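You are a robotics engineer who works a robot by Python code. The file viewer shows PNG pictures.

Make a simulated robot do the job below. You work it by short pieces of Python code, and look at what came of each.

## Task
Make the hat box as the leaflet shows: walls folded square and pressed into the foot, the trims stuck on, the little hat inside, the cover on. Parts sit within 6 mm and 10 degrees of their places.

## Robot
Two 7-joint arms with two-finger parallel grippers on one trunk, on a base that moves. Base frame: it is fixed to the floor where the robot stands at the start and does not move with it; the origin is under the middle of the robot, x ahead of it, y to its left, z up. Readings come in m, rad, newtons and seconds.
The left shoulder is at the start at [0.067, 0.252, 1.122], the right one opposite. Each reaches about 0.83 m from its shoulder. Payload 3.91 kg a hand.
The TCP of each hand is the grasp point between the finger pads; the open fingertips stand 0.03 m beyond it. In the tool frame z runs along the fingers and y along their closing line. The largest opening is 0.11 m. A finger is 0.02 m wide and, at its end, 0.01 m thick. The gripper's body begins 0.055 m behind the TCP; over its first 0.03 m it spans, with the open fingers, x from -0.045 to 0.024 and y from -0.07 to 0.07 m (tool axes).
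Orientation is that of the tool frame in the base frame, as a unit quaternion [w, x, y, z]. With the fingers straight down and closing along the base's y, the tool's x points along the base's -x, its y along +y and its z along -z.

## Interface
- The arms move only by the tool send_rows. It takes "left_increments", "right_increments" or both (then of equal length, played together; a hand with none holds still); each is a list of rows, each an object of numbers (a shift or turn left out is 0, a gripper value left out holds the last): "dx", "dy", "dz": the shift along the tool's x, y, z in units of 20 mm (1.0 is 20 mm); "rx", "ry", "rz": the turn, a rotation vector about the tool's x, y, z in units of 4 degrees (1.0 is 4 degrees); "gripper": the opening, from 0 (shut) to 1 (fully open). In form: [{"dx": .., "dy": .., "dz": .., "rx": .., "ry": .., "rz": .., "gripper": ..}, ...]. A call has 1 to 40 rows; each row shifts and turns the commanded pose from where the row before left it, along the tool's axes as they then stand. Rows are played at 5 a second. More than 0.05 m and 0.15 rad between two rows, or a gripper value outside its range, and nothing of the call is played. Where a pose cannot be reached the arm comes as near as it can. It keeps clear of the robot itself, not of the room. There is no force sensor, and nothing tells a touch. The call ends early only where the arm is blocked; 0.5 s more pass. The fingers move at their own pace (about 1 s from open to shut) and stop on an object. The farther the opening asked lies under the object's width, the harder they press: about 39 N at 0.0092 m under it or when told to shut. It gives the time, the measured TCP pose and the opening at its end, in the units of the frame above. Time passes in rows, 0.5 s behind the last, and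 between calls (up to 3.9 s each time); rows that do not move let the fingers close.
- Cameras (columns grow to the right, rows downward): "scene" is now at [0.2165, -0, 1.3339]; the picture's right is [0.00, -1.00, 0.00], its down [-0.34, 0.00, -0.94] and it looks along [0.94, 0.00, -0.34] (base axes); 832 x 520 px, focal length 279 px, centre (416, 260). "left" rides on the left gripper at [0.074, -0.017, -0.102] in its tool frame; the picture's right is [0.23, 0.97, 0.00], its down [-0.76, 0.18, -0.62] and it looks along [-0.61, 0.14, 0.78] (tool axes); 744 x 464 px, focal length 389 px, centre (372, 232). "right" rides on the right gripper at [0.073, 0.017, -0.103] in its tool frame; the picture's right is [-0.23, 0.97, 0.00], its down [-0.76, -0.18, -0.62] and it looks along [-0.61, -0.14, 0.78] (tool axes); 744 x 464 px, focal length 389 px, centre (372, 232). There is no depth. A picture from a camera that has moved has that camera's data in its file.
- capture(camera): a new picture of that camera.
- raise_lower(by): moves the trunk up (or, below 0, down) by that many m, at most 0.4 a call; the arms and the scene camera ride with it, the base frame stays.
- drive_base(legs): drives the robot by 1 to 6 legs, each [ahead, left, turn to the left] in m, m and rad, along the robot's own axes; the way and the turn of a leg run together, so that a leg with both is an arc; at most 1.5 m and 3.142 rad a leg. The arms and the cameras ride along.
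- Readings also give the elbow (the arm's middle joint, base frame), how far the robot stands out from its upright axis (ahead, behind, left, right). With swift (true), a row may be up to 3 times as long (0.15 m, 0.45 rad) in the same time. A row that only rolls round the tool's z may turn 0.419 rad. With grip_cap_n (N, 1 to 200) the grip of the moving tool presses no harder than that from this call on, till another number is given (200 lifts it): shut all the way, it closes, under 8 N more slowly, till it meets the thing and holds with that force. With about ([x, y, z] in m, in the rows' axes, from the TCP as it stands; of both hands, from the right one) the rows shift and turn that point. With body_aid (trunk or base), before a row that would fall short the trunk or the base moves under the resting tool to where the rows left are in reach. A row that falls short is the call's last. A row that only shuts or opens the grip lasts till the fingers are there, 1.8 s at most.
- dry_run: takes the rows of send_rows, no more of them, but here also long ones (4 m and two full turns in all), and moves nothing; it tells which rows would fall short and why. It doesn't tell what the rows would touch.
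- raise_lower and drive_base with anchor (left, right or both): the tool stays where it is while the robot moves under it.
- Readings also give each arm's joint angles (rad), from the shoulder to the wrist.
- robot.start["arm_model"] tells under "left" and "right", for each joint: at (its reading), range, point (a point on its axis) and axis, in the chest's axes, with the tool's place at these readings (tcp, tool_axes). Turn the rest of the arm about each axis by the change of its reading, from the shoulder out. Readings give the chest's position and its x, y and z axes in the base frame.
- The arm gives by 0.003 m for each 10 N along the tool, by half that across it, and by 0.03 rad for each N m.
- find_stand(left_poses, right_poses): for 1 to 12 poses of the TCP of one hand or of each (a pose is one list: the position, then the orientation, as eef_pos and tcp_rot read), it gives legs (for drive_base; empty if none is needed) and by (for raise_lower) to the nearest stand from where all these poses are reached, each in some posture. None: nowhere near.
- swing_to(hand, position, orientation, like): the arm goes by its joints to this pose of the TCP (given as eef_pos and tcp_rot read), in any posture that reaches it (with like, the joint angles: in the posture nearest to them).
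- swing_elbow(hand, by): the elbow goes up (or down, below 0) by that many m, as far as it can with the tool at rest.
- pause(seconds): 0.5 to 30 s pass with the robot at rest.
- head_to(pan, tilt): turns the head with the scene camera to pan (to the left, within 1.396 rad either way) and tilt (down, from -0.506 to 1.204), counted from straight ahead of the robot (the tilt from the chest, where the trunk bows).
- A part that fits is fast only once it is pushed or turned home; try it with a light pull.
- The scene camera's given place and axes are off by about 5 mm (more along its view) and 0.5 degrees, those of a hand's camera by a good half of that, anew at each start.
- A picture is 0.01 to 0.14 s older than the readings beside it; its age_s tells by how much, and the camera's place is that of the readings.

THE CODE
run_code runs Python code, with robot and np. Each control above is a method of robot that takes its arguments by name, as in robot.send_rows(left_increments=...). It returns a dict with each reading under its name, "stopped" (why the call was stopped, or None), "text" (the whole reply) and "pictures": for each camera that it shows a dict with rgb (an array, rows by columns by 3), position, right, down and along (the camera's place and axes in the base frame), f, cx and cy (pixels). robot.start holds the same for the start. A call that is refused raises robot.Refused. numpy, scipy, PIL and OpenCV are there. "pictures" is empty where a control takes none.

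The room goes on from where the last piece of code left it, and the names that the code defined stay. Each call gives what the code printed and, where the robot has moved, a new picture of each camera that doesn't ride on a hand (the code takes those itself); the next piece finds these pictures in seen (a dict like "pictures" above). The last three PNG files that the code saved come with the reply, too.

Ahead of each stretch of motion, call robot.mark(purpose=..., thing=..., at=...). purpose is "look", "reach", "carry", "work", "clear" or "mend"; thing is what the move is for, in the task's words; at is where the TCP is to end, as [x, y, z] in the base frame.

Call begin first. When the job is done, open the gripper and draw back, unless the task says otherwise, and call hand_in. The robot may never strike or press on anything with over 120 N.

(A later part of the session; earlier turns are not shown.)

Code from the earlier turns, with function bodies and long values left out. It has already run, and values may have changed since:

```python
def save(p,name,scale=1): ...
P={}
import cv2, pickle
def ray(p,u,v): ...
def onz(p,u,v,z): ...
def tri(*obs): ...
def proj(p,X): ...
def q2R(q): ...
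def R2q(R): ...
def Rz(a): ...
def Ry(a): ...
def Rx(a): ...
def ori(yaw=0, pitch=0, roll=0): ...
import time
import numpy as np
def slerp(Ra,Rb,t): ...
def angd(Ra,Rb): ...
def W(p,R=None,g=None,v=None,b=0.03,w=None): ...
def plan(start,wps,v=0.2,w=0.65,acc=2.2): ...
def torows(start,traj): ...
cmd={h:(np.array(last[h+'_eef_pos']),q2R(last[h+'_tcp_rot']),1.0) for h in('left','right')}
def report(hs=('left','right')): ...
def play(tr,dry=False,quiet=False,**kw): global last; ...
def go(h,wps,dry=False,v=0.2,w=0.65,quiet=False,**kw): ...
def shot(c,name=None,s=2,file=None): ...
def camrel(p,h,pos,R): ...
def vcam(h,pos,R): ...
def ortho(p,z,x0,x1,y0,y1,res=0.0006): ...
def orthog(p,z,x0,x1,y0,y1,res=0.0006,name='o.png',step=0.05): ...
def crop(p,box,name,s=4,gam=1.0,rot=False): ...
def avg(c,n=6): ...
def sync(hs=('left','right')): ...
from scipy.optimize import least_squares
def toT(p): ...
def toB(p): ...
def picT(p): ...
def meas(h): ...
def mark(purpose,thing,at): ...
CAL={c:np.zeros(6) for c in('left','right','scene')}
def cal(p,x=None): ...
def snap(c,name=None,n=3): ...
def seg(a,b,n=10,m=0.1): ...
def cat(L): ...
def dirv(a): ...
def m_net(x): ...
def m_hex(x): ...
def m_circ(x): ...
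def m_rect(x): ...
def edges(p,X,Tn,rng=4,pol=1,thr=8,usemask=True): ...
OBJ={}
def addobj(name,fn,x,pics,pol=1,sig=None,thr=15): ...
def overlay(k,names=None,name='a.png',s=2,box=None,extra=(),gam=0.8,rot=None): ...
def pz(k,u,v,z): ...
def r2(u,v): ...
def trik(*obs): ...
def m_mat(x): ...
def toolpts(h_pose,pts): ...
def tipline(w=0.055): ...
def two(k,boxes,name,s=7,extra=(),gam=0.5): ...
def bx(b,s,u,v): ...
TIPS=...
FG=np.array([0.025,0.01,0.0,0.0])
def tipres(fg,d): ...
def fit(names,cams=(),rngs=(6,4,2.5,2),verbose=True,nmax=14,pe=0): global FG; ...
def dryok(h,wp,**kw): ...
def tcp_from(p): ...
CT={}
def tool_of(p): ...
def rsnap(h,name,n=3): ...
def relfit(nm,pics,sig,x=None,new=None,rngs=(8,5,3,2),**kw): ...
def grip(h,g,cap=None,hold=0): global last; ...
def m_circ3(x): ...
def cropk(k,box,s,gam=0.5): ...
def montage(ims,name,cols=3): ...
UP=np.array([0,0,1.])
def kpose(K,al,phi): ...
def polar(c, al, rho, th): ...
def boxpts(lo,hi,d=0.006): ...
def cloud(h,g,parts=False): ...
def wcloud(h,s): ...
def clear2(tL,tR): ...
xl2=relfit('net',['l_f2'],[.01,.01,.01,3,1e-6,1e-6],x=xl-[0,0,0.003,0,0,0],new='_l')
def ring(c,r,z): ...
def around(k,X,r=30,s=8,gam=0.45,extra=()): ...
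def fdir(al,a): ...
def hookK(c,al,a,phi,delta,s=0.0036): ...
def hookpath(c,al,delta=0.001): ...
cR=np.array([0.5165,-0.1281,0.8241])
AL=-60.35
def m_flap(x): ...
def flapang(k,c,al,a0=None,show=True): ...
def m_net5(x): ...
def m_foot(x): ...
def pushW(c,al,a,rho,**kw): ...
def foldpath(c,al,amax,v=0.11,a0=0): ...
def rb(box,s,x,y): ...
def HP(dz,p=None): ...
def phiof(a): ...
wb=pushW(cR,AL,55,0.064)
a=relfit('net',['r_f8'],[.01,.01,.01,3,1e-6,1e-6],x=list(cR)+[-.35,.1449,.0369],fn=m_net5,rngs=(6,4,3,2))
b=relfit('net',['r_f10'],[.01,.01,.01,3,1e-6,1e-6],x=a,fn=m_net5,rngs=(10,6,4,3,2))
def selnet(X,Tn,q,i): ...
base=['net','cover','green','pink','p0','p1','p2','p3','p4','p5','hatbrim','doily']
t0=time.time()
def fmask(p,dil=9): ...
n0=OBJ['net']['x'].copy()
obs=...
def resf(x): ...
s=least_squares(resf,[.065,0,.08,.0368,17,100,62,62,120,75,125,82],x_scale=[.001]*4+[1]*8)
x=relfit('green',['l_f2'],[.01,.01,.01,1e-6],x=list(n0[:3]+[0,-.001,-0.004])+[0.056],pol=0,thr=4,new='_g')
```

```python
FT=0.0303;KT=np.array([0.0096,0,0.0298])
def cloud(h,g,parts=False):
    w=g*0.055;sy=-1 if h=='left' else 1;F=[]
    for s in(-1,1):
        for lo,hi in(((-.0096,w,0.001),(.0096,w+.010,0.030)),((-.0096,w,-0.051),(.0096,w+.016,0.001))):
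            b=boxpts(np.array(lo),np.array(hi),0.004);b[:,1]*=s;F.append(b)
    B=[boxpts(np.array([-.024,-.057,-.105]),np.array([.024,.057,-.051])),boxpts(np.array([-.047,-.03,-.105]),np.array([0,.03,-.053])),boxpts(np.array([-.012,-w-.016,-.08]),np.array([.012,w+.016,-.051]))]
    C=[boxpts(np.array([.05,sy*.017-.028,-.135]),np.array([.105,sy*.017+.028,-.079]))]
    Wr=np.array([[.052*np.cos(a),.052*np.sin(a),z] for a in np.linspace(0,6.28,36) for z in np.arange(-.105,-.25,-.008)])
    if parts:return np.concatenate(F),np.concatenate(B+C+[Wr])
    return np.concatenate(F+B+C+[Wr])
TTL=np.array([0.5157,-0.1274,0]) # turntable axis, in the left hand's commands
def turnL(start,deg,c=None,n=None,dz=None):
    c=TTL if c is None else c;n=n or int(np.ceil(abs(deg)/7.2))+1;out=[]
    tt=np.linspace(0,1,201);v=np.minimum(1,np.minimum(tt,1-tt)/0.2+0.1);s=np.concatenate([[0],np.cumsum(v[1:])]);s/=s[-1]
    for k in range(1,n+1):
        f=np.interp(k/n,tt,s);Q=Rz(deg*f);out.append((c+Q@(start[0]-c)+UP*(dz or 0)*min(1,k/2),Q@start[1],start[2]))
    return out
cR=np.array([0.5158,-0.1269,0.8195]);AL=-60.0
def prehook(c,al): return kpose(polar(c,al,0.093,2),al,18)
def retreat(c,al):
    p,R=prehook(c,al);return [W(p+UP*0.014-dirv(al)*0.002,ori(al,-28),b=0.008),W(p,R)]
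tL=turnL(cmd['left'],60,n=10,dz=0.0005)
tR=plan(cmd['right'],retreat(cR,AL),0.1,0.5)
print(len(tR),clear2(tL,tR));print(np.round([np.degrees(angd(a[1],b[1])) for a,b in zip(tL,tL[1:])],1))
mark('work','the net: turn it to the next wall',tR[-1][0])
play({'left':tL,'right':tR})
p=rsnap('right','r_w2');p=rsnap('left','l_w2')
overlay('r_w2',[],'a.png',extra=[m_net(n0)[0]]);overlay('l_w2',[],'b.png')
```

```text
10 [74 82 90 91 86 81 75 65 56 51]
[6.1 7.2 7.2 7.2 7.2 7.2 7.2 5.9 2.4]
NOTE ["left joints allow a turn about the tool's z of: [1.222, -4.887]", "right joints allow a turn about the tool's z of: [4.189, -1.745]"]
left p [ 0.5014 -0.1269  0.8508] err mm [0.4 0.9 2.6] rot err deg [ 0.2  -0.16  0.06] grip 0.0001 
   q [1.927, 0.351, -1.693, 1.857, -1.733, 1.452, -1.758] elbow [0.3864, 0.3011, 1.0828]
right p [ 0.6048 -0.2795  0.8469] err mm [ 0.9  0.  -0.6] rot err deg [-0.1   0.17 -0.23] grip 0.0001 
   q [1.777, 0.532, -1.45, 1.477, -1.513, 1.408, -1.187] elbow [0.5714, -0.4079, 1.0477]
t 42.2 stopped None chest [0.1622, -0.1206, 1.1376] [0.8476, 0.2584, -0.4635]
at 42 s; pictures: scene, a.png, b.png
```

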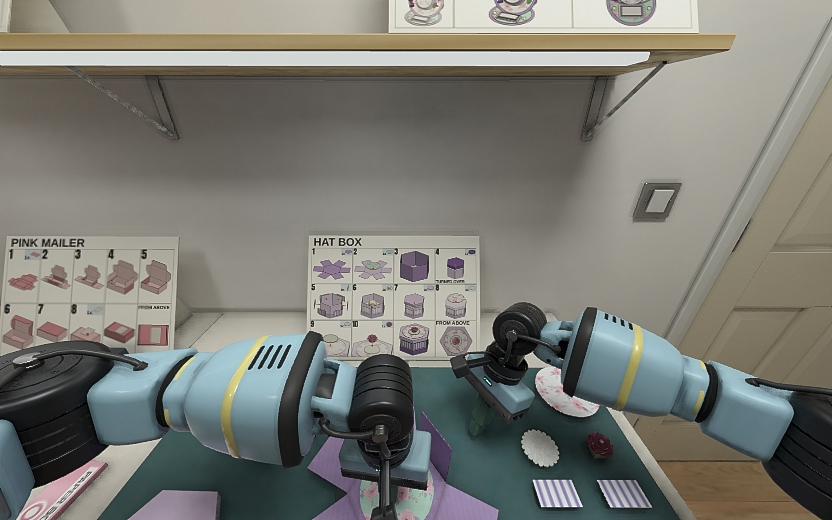

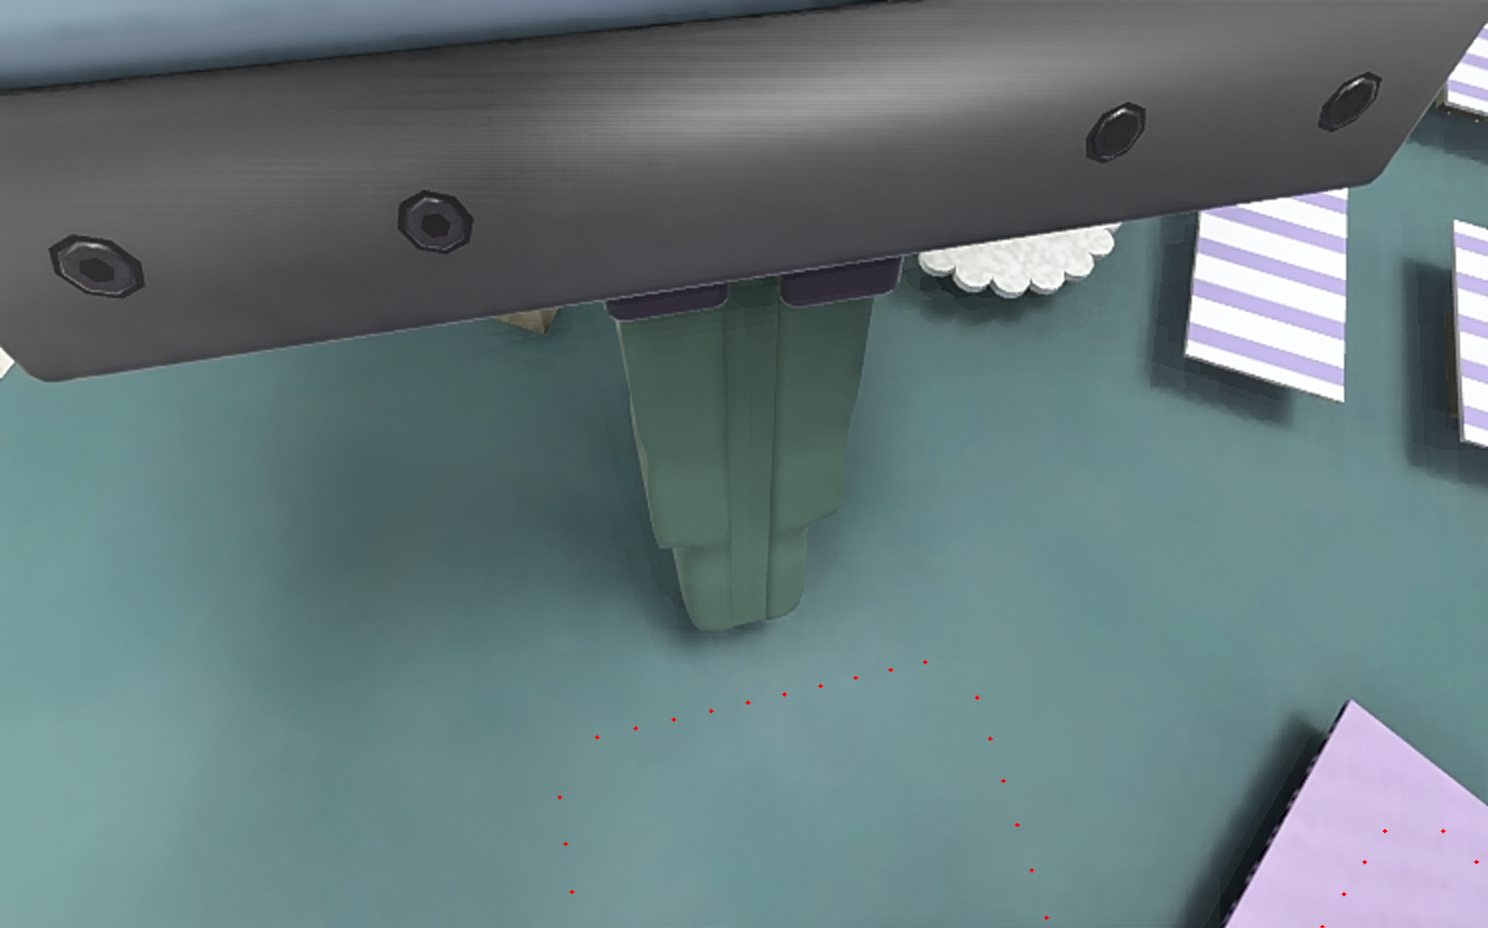

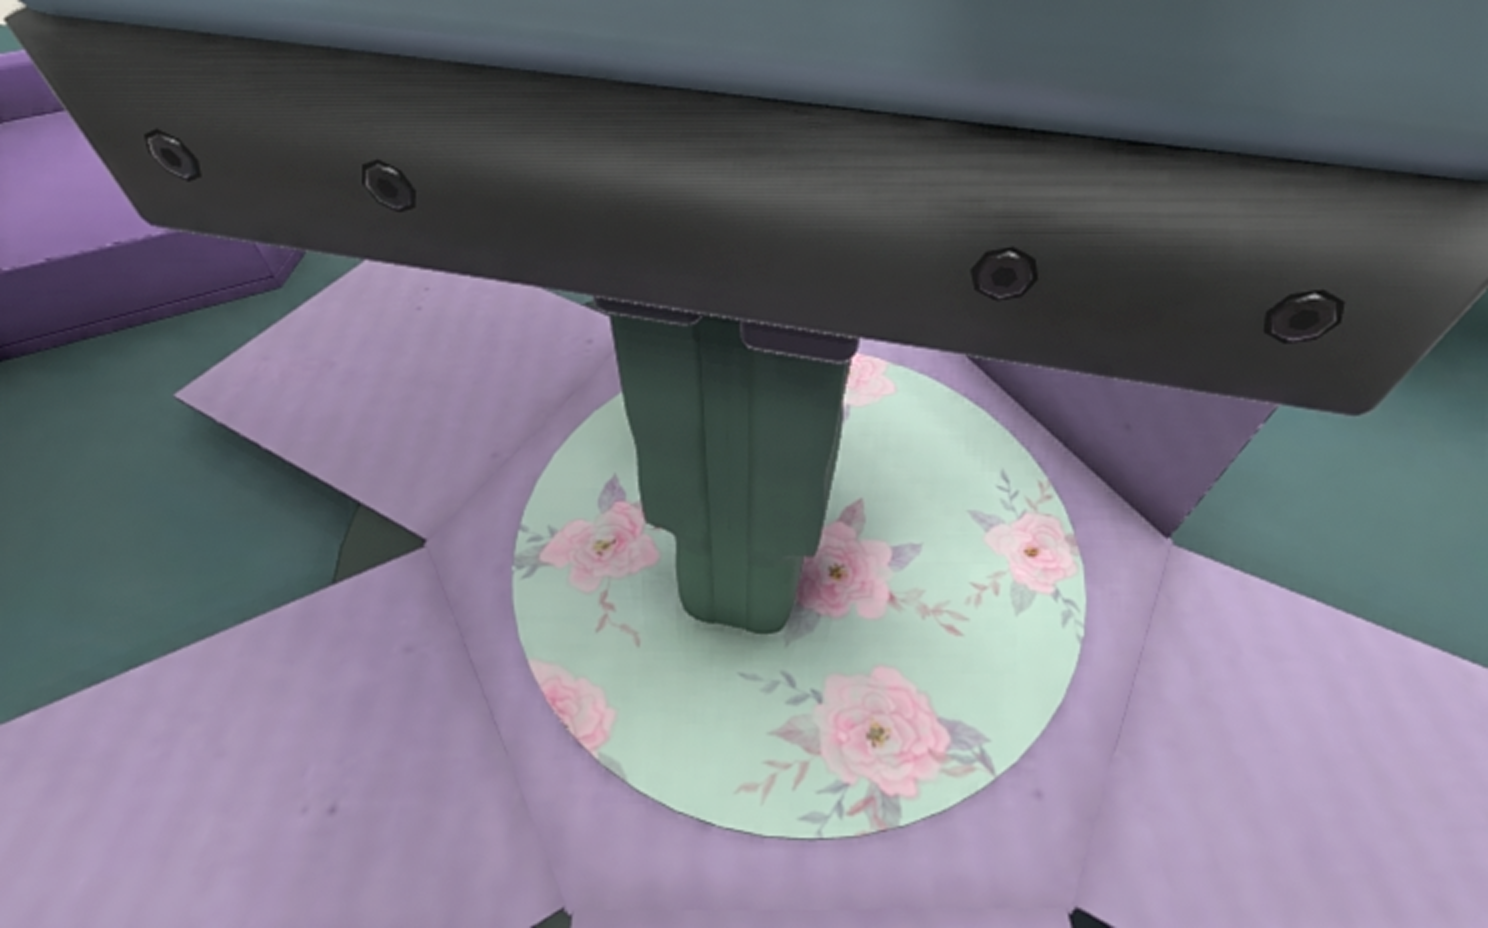

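```python
def netfit(k,x0,skip=(),new='_n',sig=(.01,.01,.01,5),coarse=True,rngs=(6,4,3,2)):
    """fit the flat flaps (skip = indices of folded ones, flap j lies at yaw+60j)"""
    def fn(x):
        X,T=m_net(x);keep=np.ones(len(X),bool)
        for j in skip:keep[30*j:30*j+30]=False
        return X[keep],T[keep]
    x0=np.array(x0,float)
    if coarse:
        best=(-1,None)
        for dy in np.arange(-8,8.1,2):
          for a in np.arange(-.012,.0121,.003):
            for b in np.arange(-.012,.0121,.003):
                x=x0+[a,b,0,dy,0,0];X,T=fn(x);i,e,n=edges(P[k],X[::2],T[::2],4,1,25)
                if len(i)>best[0]:best=(len(i),x)
        x0=best[1]
    def sel(X,Tn,q,i):
        out=np.cross(Tn,UP);return ((q['position']-X)*out).sum(1)<0.6*(q['position']-X)[:,2]
    return relfit('net',[k],list(sig)+[1e-6,1e-6],x=x0,fn=fn,sel=sel,new=new,rngs=rngs,thr=20)
xl=netfit('l_w2',[0.512,-0.138,0.817,4,n0[4],n0[5]],skip=[5],new='_l')
x=relfit('green',['l_w2'],[.01,.01,.01,1e-6],x=list(xl[:3]+[0,0,0.001])+[0.056],pol=0,thr=4,new='_g');print('tip',P['l_w2']['cmd'][0][2]-x[2])
overlay('l_w2',['_l','_g'],'b.png',extra=[ring([.5157,-.1274],0.082,xl[2]-.0012)])
```

```text
_l [ 0.5112 -0.1385  0.8182  5.0706  0.1451  0.0368] l_w2:32/0.10
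_g [ 0.5131 -0.1372  0.8175  0.056 ] l_w2:47/0.10
tip 0.03066050333471615
at 42 s; pictures: b.png
```

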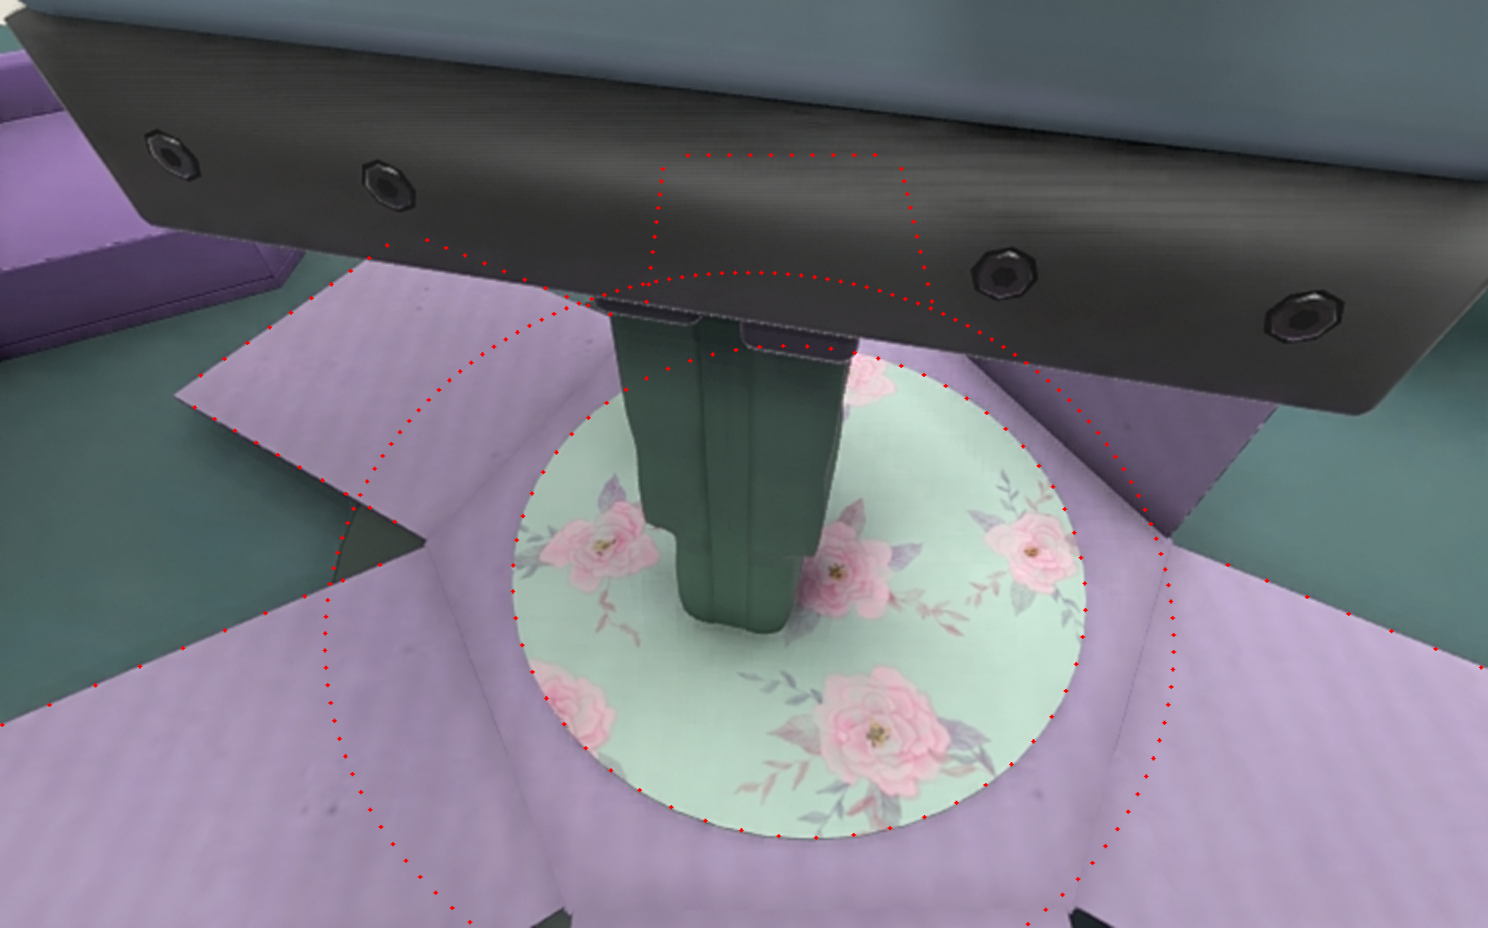

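```python
GW=0.73
CC=np.array([0.5115,-0.1272,0])
def turnmove(start,deg,to,n=None):
    n=n or int(np.ceil(abs(deg)/7.4))+1;out=[]
    tt=np.linspace(0,1,201);v=np.minimum(1,np.minimum(tt,1-tt)/0.15+0.15);s=np.concatenate([[0],np.cumsum(v[1:])]);s/=s[-1]
    for k in range(1,n+1):
        f=np.interp(k/n,tt,s);p=start[0].copy();p[:2]+=(np.array(to)[:2]-p[:2])*min(1,f*1.6)
        out.append((p,Rz(deg*f)@start[1],start[2]))
    return out
cn=np.array([0.5125,-0.1378,0])
tL=plan(cmd['left'],[W(HP(0.005,cmd['left'][0]),b=0.002),W(HP(0.006,cn),ori(5),g=GW,b=0.002),W(HP(0.004,cn),v=0.006,b=0.001),W(HP(-0.002,cn),v=0.02)],0.04)
n1=len(tL);tL+=turnmove(tL[-1],-65,CC)
cR=np.array([CC[0],CC[1]+0.0004,0.8195])
tR=plan(cmd['right'],[W(*prehook(cR,AL))],0.02)
tR=[cmd['right']]*(len(tL)-len(tR))+tR
print(n1,len(tL),clear2(tL,tR),np.round([s[2] for s in tL],2))
mark('work','the net: turn it to the next wall',tL[-1][0])
play({'left':tL,'right':tR})
p=rsnap('right','r_w2');p=rsnap('left','l_w2b')
overlay('r_w2',[],'a.png',extra=[m_net(list(cR)+[0,n0[4],n0[5]])[0]]);overlay('l_w2b',[],'b.png')
```

```text
9 19 [51 51 41 33 31 31 31 31 31 33 37 43 44 45 47 49 50 49 49] [0.   0.01 0.32 0.65 0.73 0.73 0.73 0.73 0.73 0.73 0.73 0.73 0.73 0.73 0.73 0.73 0.73 0.73 0.73]
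NOTE ["left joints allow a turn about the tool's z of: [0.175, -5.934]", "right joints allow a turn about the tool's z of: [4.189, -1.745]"]
left p [ 0.5107 -0.126   0.8494] err mm [-0.8  1.2  0.7] rot err deg [-0.23 -0.11  0.55] grip 0.0801 
   q [1.951, 0.349, -1.716, 1.824, -1.71, 1.419, -2.684] elbow [0.3885, 0.3017, 1.09]
right p [ 0.5997 -0.2798  0.8472] err mm [ 0.1 -0.3 -0.3] rot err deg [ 0.06  0.19 -0.24] grip 0.0001 
   q [1.773, 0.541, -1.45, 1.499, -1.515, 1.403, -1.175] elbow [0.5722, -0.4147, 1.0475]
t 46.2 stopped None chest [0.1624, -0.1207, 1.1376] [0.8475, 0.2585, -0.4636]
at 46 s; pictures: scene, a.png, b.png
```

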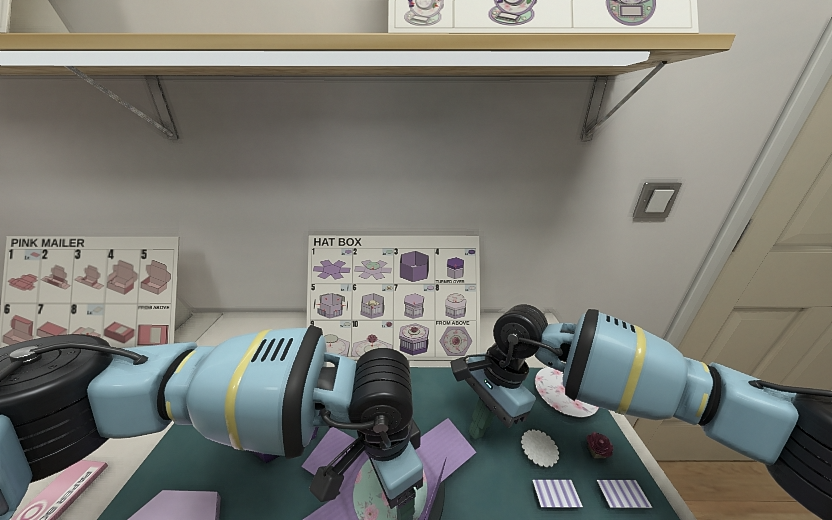

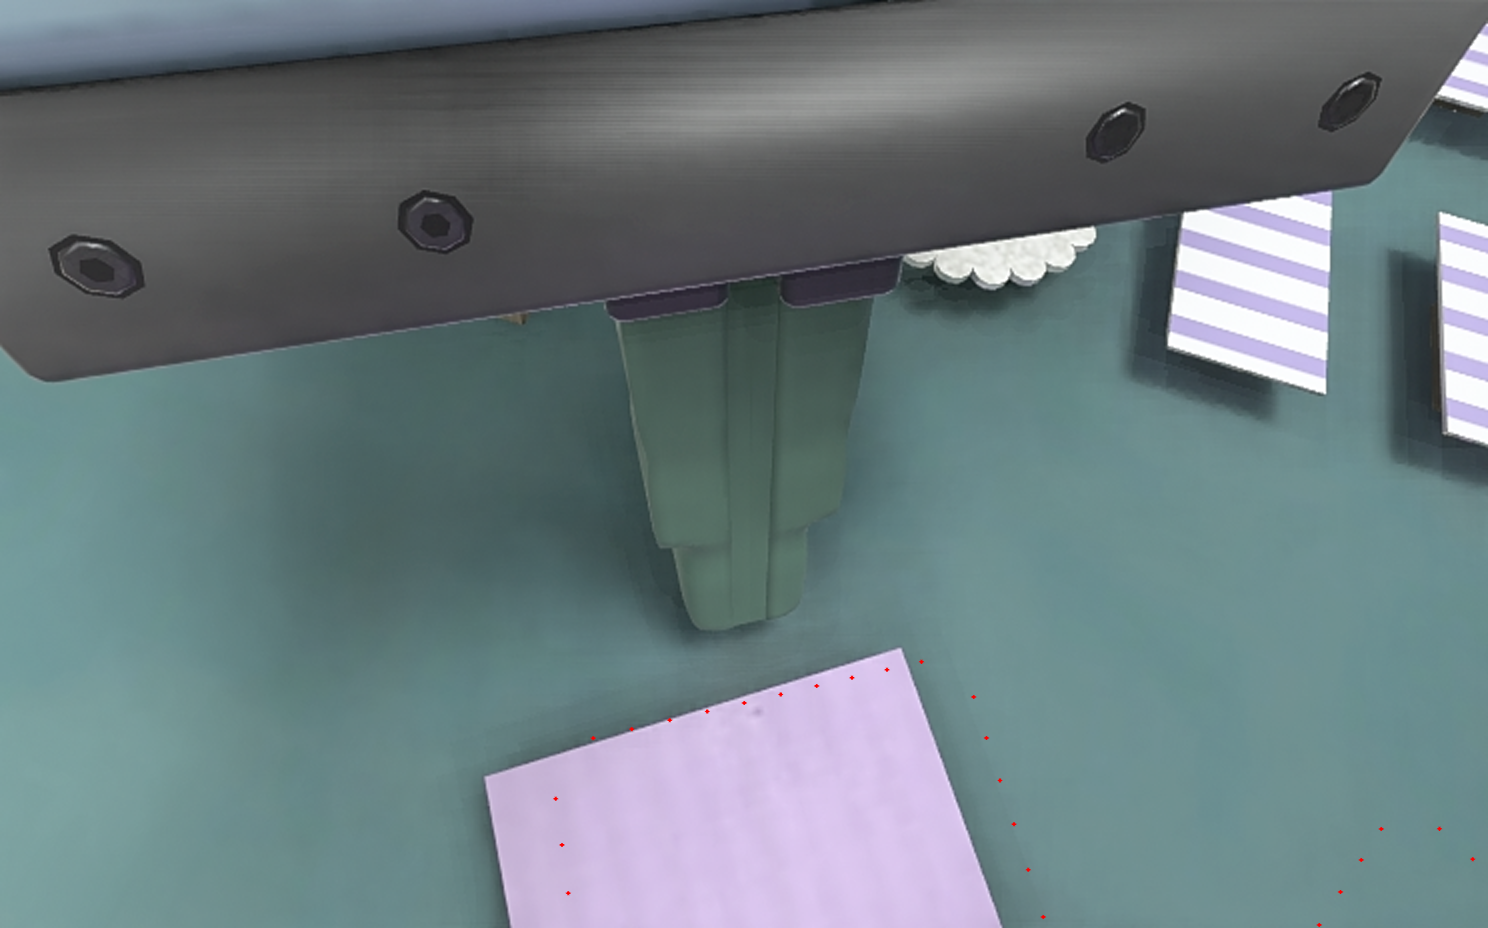

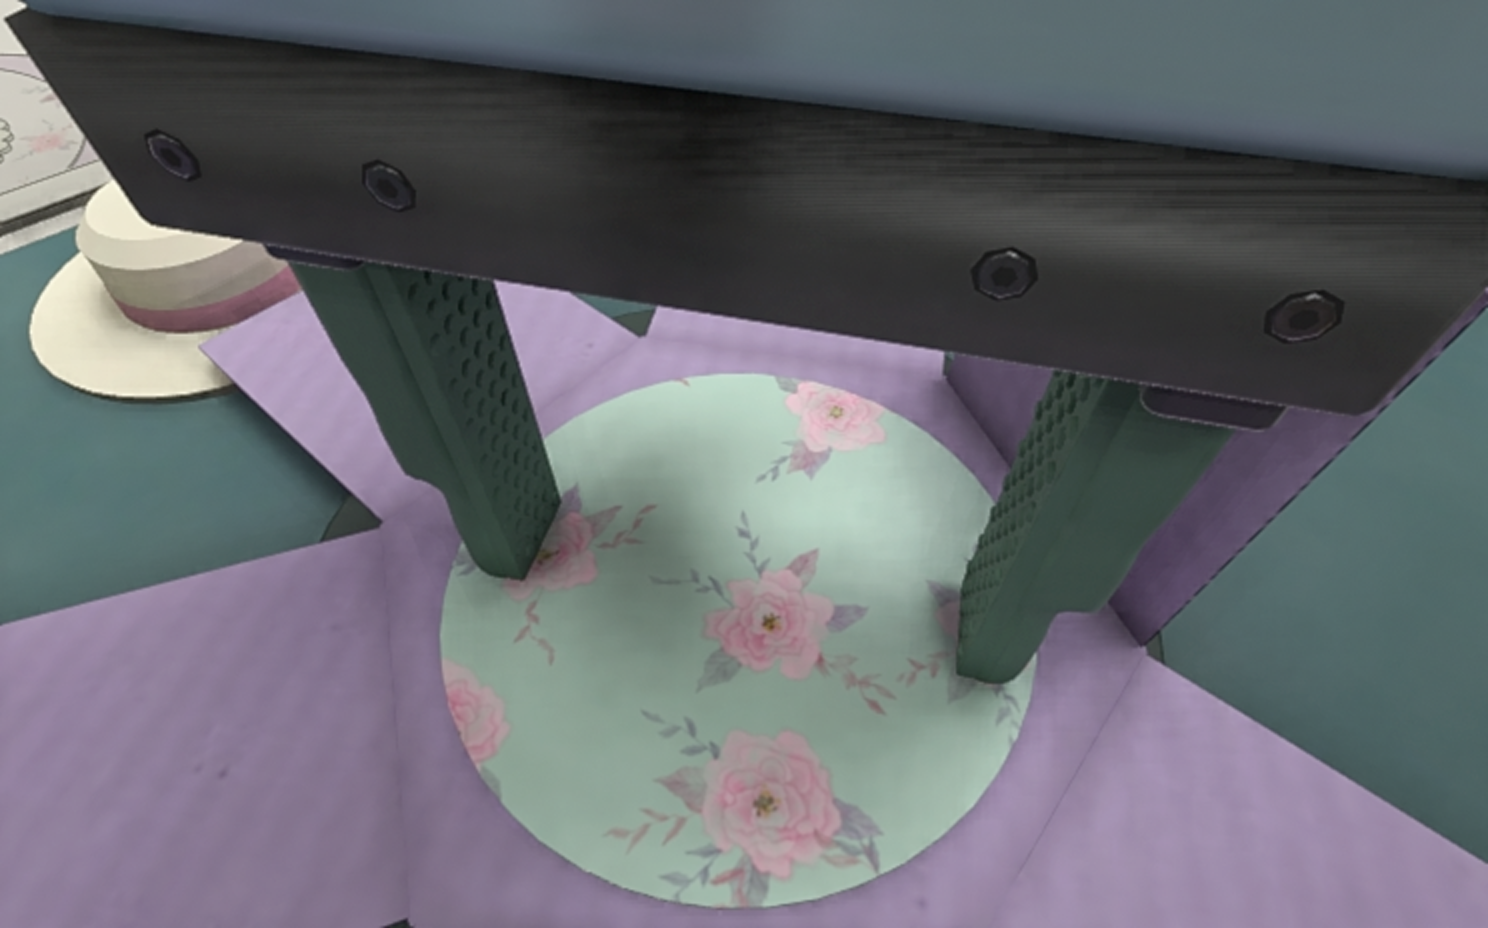

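```python
xl=netfit('l_w2b',[0.5115,-0.127,0.818,5,n0[4],n0[5]],skip=[4],new='_l')
xg=relfit('green',['l_w2b'],[.01,.01,.01,1e-6],x=list(xl[:3]+[0,0,0.001])+[0.056],pol=0,thr=4,new='_g');print('tip',P['l_w2b']['cmd'][0][2]-xg[2])
xr=netfit('r_w2',[xl[0],xl[1],0.8195,xl[3],n0[4],n0[5]],skip=[0,1,2,3,4],new='_r',coarse=False,sig=(.01,.01,.0003,5),rngs=(10,6,3,2))
overlay('r_w2',['_r'],'a.png')
def hookpath(c,al):
    L=[]
    for a,phi,d in[(0,15,1.0),(3,22,1.3),(7,31,1.7),(12,41,2.4),(17,48,3.2)]:
        p,R=kpose(hookK(c,al,a,phi,d*1e-3),al,phi);L.append(W(p,R,b=0.002,v=0.05))
    return L
def foldtraj(c,al,amax=126.5,start=None):
    p0,R0=kpose(hookK(c,al,0,15,-0.003),al,15);hp=hookpath(c,al)
    t=plan(start or cmd['right'],[W(p0,R0,b=0.002,v=0.045),W(hp[0]['p'],hp[0]['R'],v=0.02)])
    t+=plan(t[-1],hp[1:]+foldpath(c,al,amax,v=0.09),w=0.55)
    return t
tR=foldtraj(xr[:3],xr[3]-60);print(len(tR),clear2([cmd['left']],tR),np.round([wcloud('right',s)[:,2].min() for s in tR[:8]],4))
```

```text
_l [ 0.5113 -0.1274  0.8184  3.0247  0.1451  0.0368] l_w2b:30/0.17
_g [ 0.5132 -0.128   0.818   0.056 ] l_w2b:46/0.09
tip 0.03066576742417071
_r [ 0.5123 -0.1274  0.8203  4.0146  0.1451  0.0368] r_w2:18/0.03
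20 [47 42 36 31 29 29 32 41 54 68 82 95 98 79 60 43 29 23 21 21] [0.8154 0.814  0.8119 0.8105 0.8105 0.8105 0.811  0.8122]
at 46 s; pictures: a.png
```

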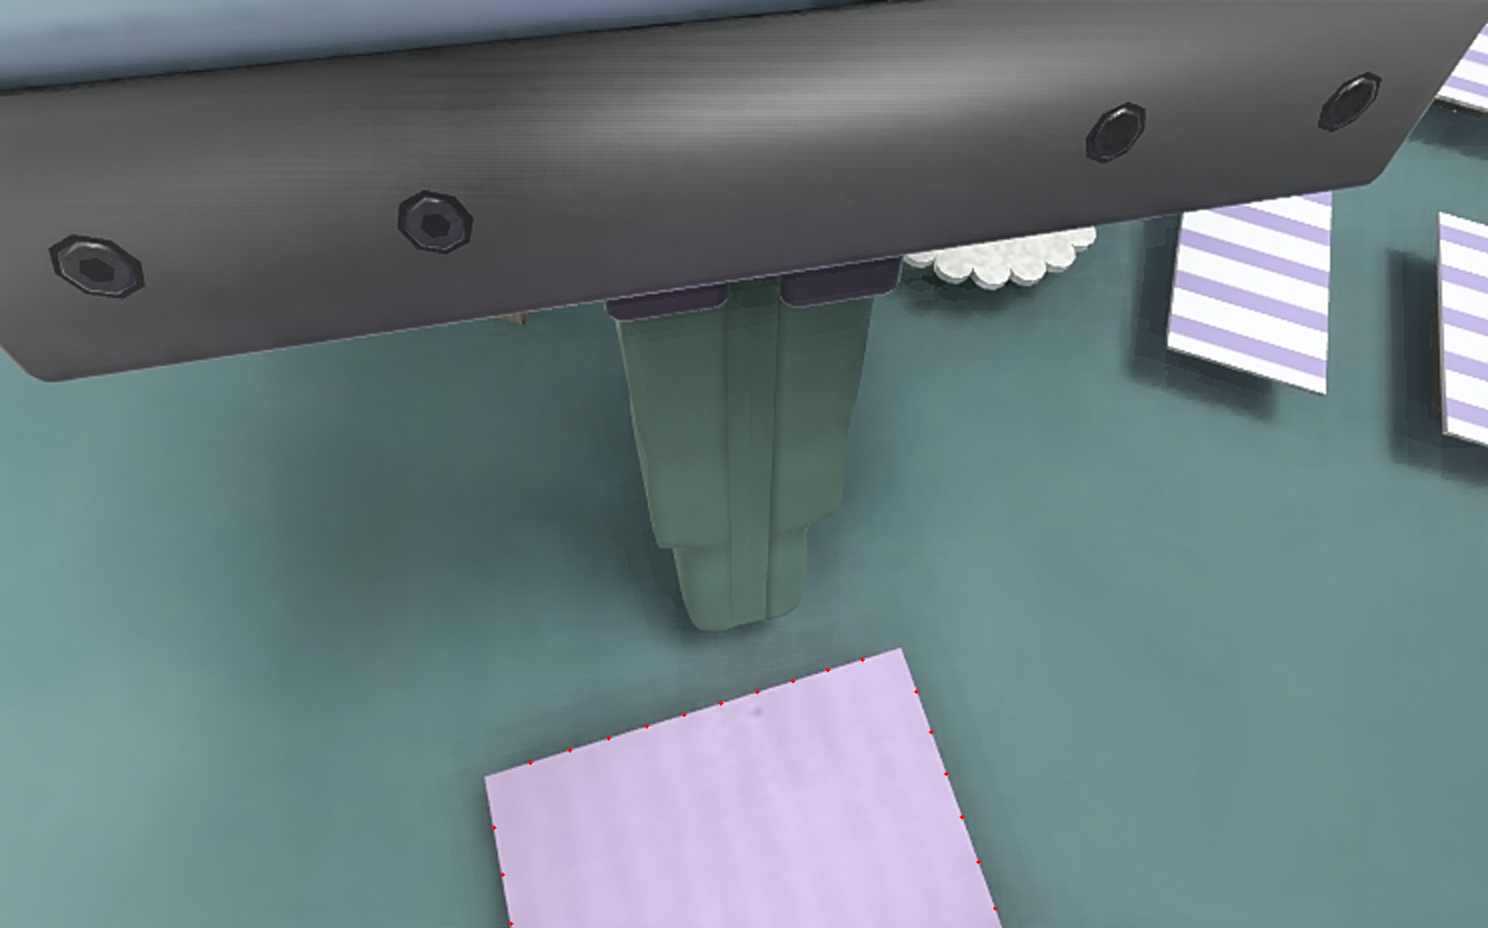

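```python
c2=xr[:3].copy();al2=xr[3]-60
tR=foldtraj(c2,al2,108)
tL=plan(cmd['left'],[W(HP(-0.0035,CC))],0.01)
mark('work','the second wall: fold it up',tR[-1][0])
play({'left':tL,'right':tR})
p=rsnap('right','r_w2c');p=rsnap('left','l_w2c')
overlay('r_w2c',[],'a.png');overlay('l_w2c',[],'b.png')
```

```text
NOTE ["left joints allow a turn about the tool's z of: [0.175, -5.934]", "right joints allow a turn about the tool's z of: [5.236, -1.571]"]
left p [ 0.5106 -0.1261  0.8493] err mm [-0.9  1.1  2.1] rot err deg [-0.23 -0.11  0.18] grip 0.0802 
   q [1.972, 0.346, -1.733, 1.826, -1.698, 1.403, -2.688] elbow [0.3901, 0.3026, 1.0942]
right p [ 0.5544 -0.1928  0.8811] err mm [-1.5 -0.8 -0.4] rot err deg [0.04 0.02 0.14] grip 0.0001 
   q [1.534, 0.436, -1.197, 1.309, -0.948, 1.401, -1.489] elbow [0.5517, -0.3885, 0.9802]
t 50.4 stopped None chest [0.1616, -0.1224, 1.1354] [0.8465, 0.2581, -0.4656]
at 50 s; pictures: scene, a.png, b.png
```

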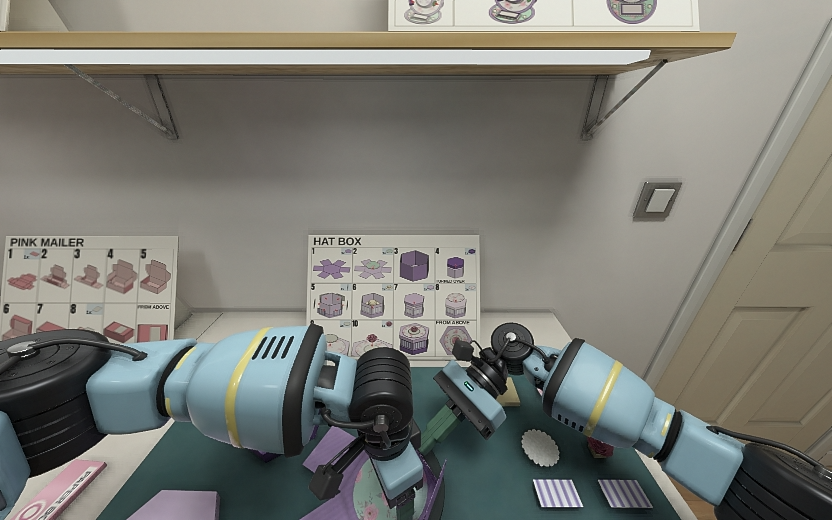

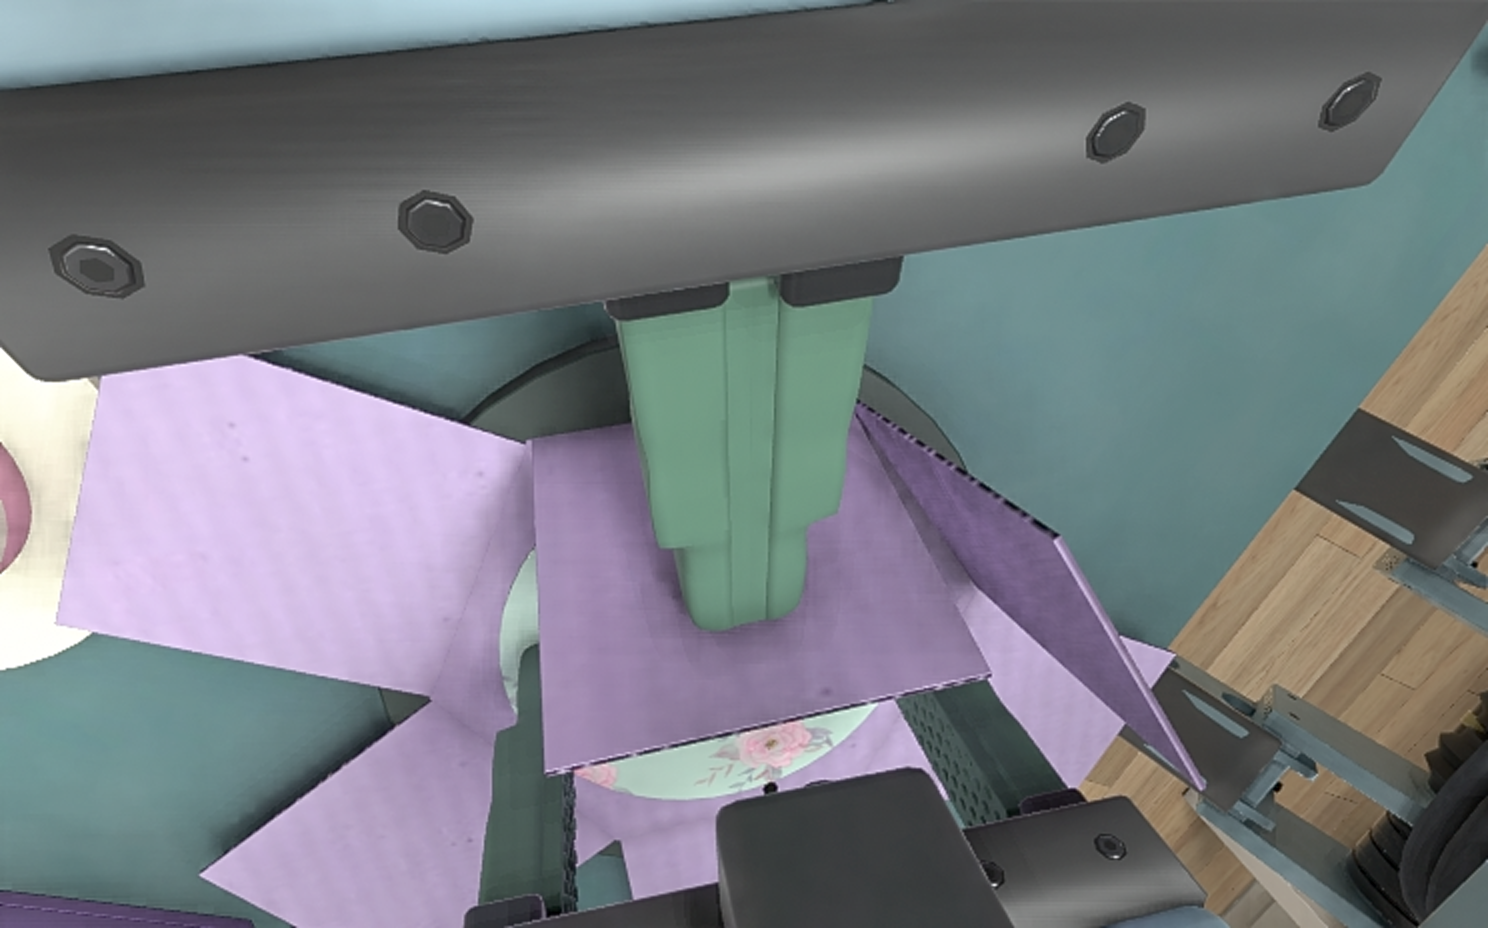

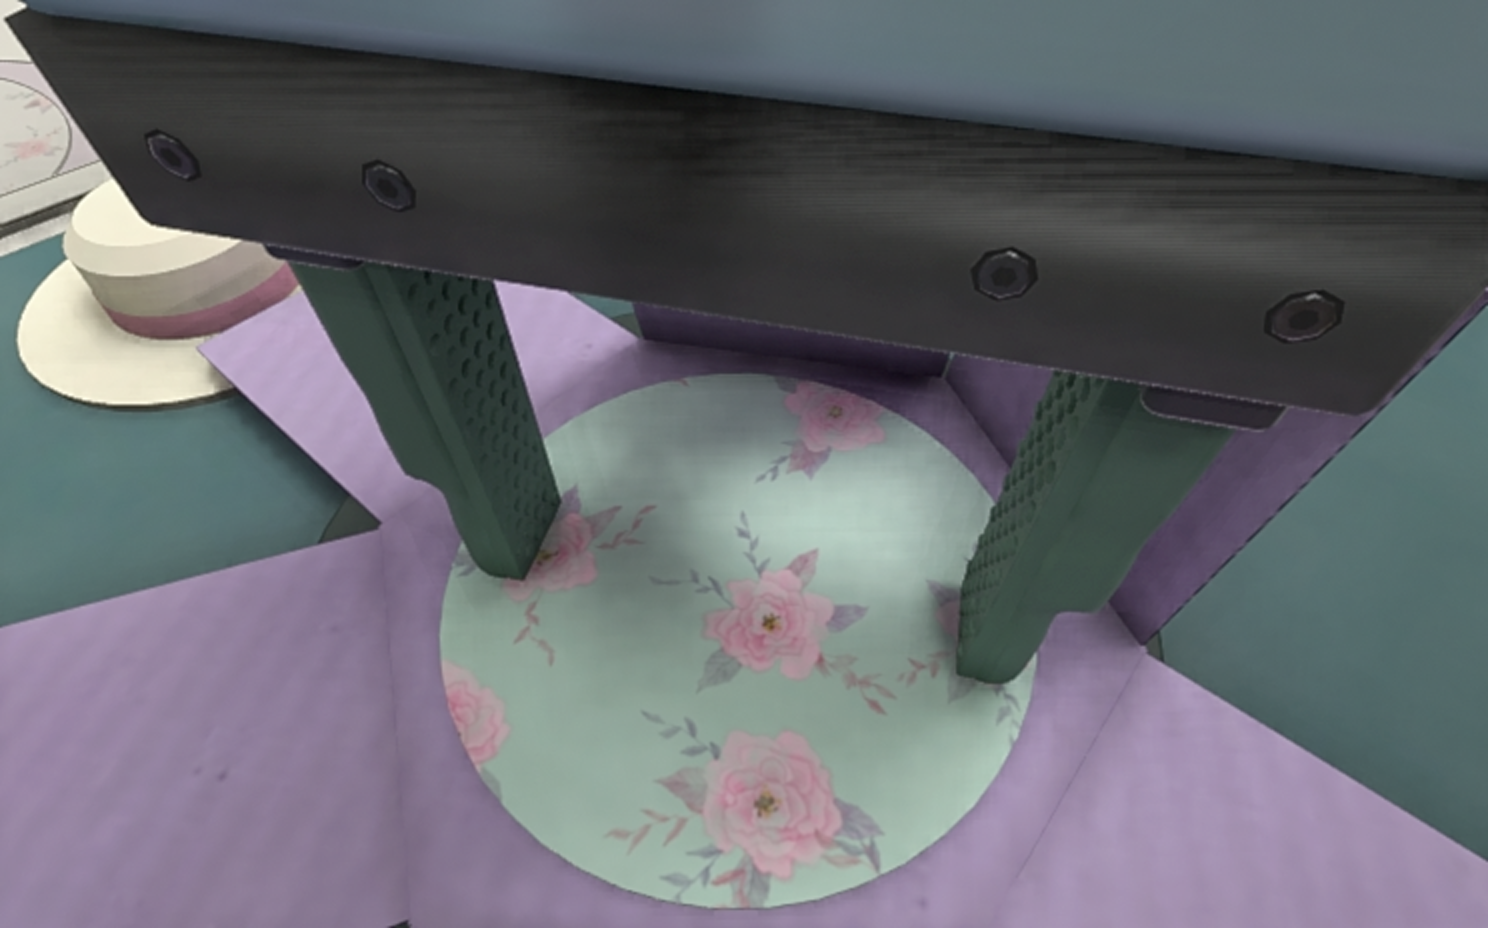

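```python
def wallpts(c,al,a):
    H=np.array(c[:3])+dirv(al)*0.065-UP*0.001;t=dirv(al+90)*0.037;B=H+0.0793*fdir(al,a);return np.array([H+t,H-t,B+t,B-t])
def wallang(k,c,al,uvs,rot=True):
    def f(x):
        Q=proj(cal(P[k]),wallpts(c,al,x[0])[2:]);return np.concatenate([Q[j]-np.array(r2(*uv) if rot else uv) for j,uv in enumerate(uvs) if uv])
    s=least_squares(f,[80.]);print(k,'angle',s.x,np.round(s.fun,1));return s.x[0]
xr=netfit('r_w2c',[c2[0],c2[1],0.8195,al2+60,n0[4],n0[5]],skip=[4,5],new='_r',coarse=False,sig=(.01,.01,.001,5),rngs=(6,3,2))
wallang('r_w2c',xr,xr[3]-120,[(1058,538),(1203,784)])
wallang('r_w2c',xr,xr[3]-60,[(546,775),(989,676)])
```

```text
_r [ 0.5121 -0.1271  0.8201  3.0911  0.1451  0.0368] r_w2c:46/0.24
r_w2c angle [84.744] [ 0.7  1.7 -0.3 -1.5]
r_w2c angle [108.6297] [ 0.4 -0.2 -0.8 -0.3]
at 50 s; pictures: none, as the robot has not moved
```

```python
_torows=torows
def torows(start,traj): return [{k:(round(v,6)+0.0) for k,v in r.items()} for r in _torows(start,traj)]
def nextwall(tR0,c,al,yaw,turn=True,hold=2):
    """append: hold, draw back, left re-spins and turns the net, right to the next flap"""
    tR=list(tR0)+[tR0[-1]]*hold
    back=plan(tR[-1],[pushW(c,al,105,0.060,b=0.01),pushW(c,al,70,0.064,b=0.02),W(*kpose(polar(c,al,0.085,40),al,42),b=0.02),W(prehook(cR,AL)[0]+UP*0.016,ori(AL,-22))],0.13,0.55)
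    nb=len(tR)+4
    s=(HP(-0.0035,CC),cmd['left'][1],GW)
    tL=[s]*(nb-1)+[(HP(0.001,CC),s[1],GW),(HP(0.005,CC),s[1],GW)]
    deg=(60+yaw)*1.04;psi0=-60
    tL+=[(HP(0.005,CC),ori(psi0+deg*f),GW) for f in(0.17,0.5,0.83,1.0)]
    tL+=[(HP(0.0015,CC),tL[-1][1],GW),(HP(-0.002,CC),tL[-1][1],GW)]
    tL+=turnmove(tL[-1],-deg,CC)
    tR+=back;down=plan(tR[-1],[W(*prehook(cR,AL))],0.05)
    tR+=[tR[-1]]*max(0,len(tL)-len(tR)-len(down))+down
    return tL,tR
tR0=plan(cmd['right'],[pushW(c2,al2,118,0.060,b=0.005),pushW(c2,al2,127,0.060)],0.05)
tL,tR=nextwall(tR0,c2,al2,3.5)
print(len(tL),len(tR),clear2(tL,tR))
n0_=len(tR0)+2
mark('work','the second wall: crease it, then turn the net on',tR[-1][0])
play({'left':tL,'right':tR})
p=rsnap('right','r_w3');p=rsnap('left','l_w3')
overlay('r_w3',[],'a.png',extra=[m_net(list(cR)+[0,n0[4],n0[5]])[0]]);overlay('l_w3',[],'b.png')
```

```text
27 27 [21 20 20 20 20 20 20 23 37 57 71 80 75 69 60 53 52 52 53 56 56 56 56 55 53 50 49]
NOTE ["left joints allow a turn about the tool's z of: [0.175, -5.934]", "right joints allow a turn about the tool's z of: [4.189, -1.745]"]
left p [ 0.5127 -0.1276  0.8509] err mm [ 1.2 -0.4  2.2] rot err deg [ 0.02 -0.16  0.44] grip 0.0801 
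   q [1.97, 0.346, -1.726, 1.824, -1.698, 1.414, -2.684] elbow [0.3871, 0.2984, 1.0914]
right p [ 0.5994 -0.2798  0.8467] err mm [-0.2 -0.3 -0.8] rot err deg [0.4  0.18 0.1 ] grip 0.0001 
   q [1.789, 0.548, -1.464, 1.506, -1.501, 1.391, -1.178] elbow [0.5726, -0.4126, 1.0506]
t 56.2 stopped None chest [0.1626, -0.1235, 1.1352] [0.8459, 0.2579, -0.4668]
at 56 s; pictures: scene, a.png, b.png
```

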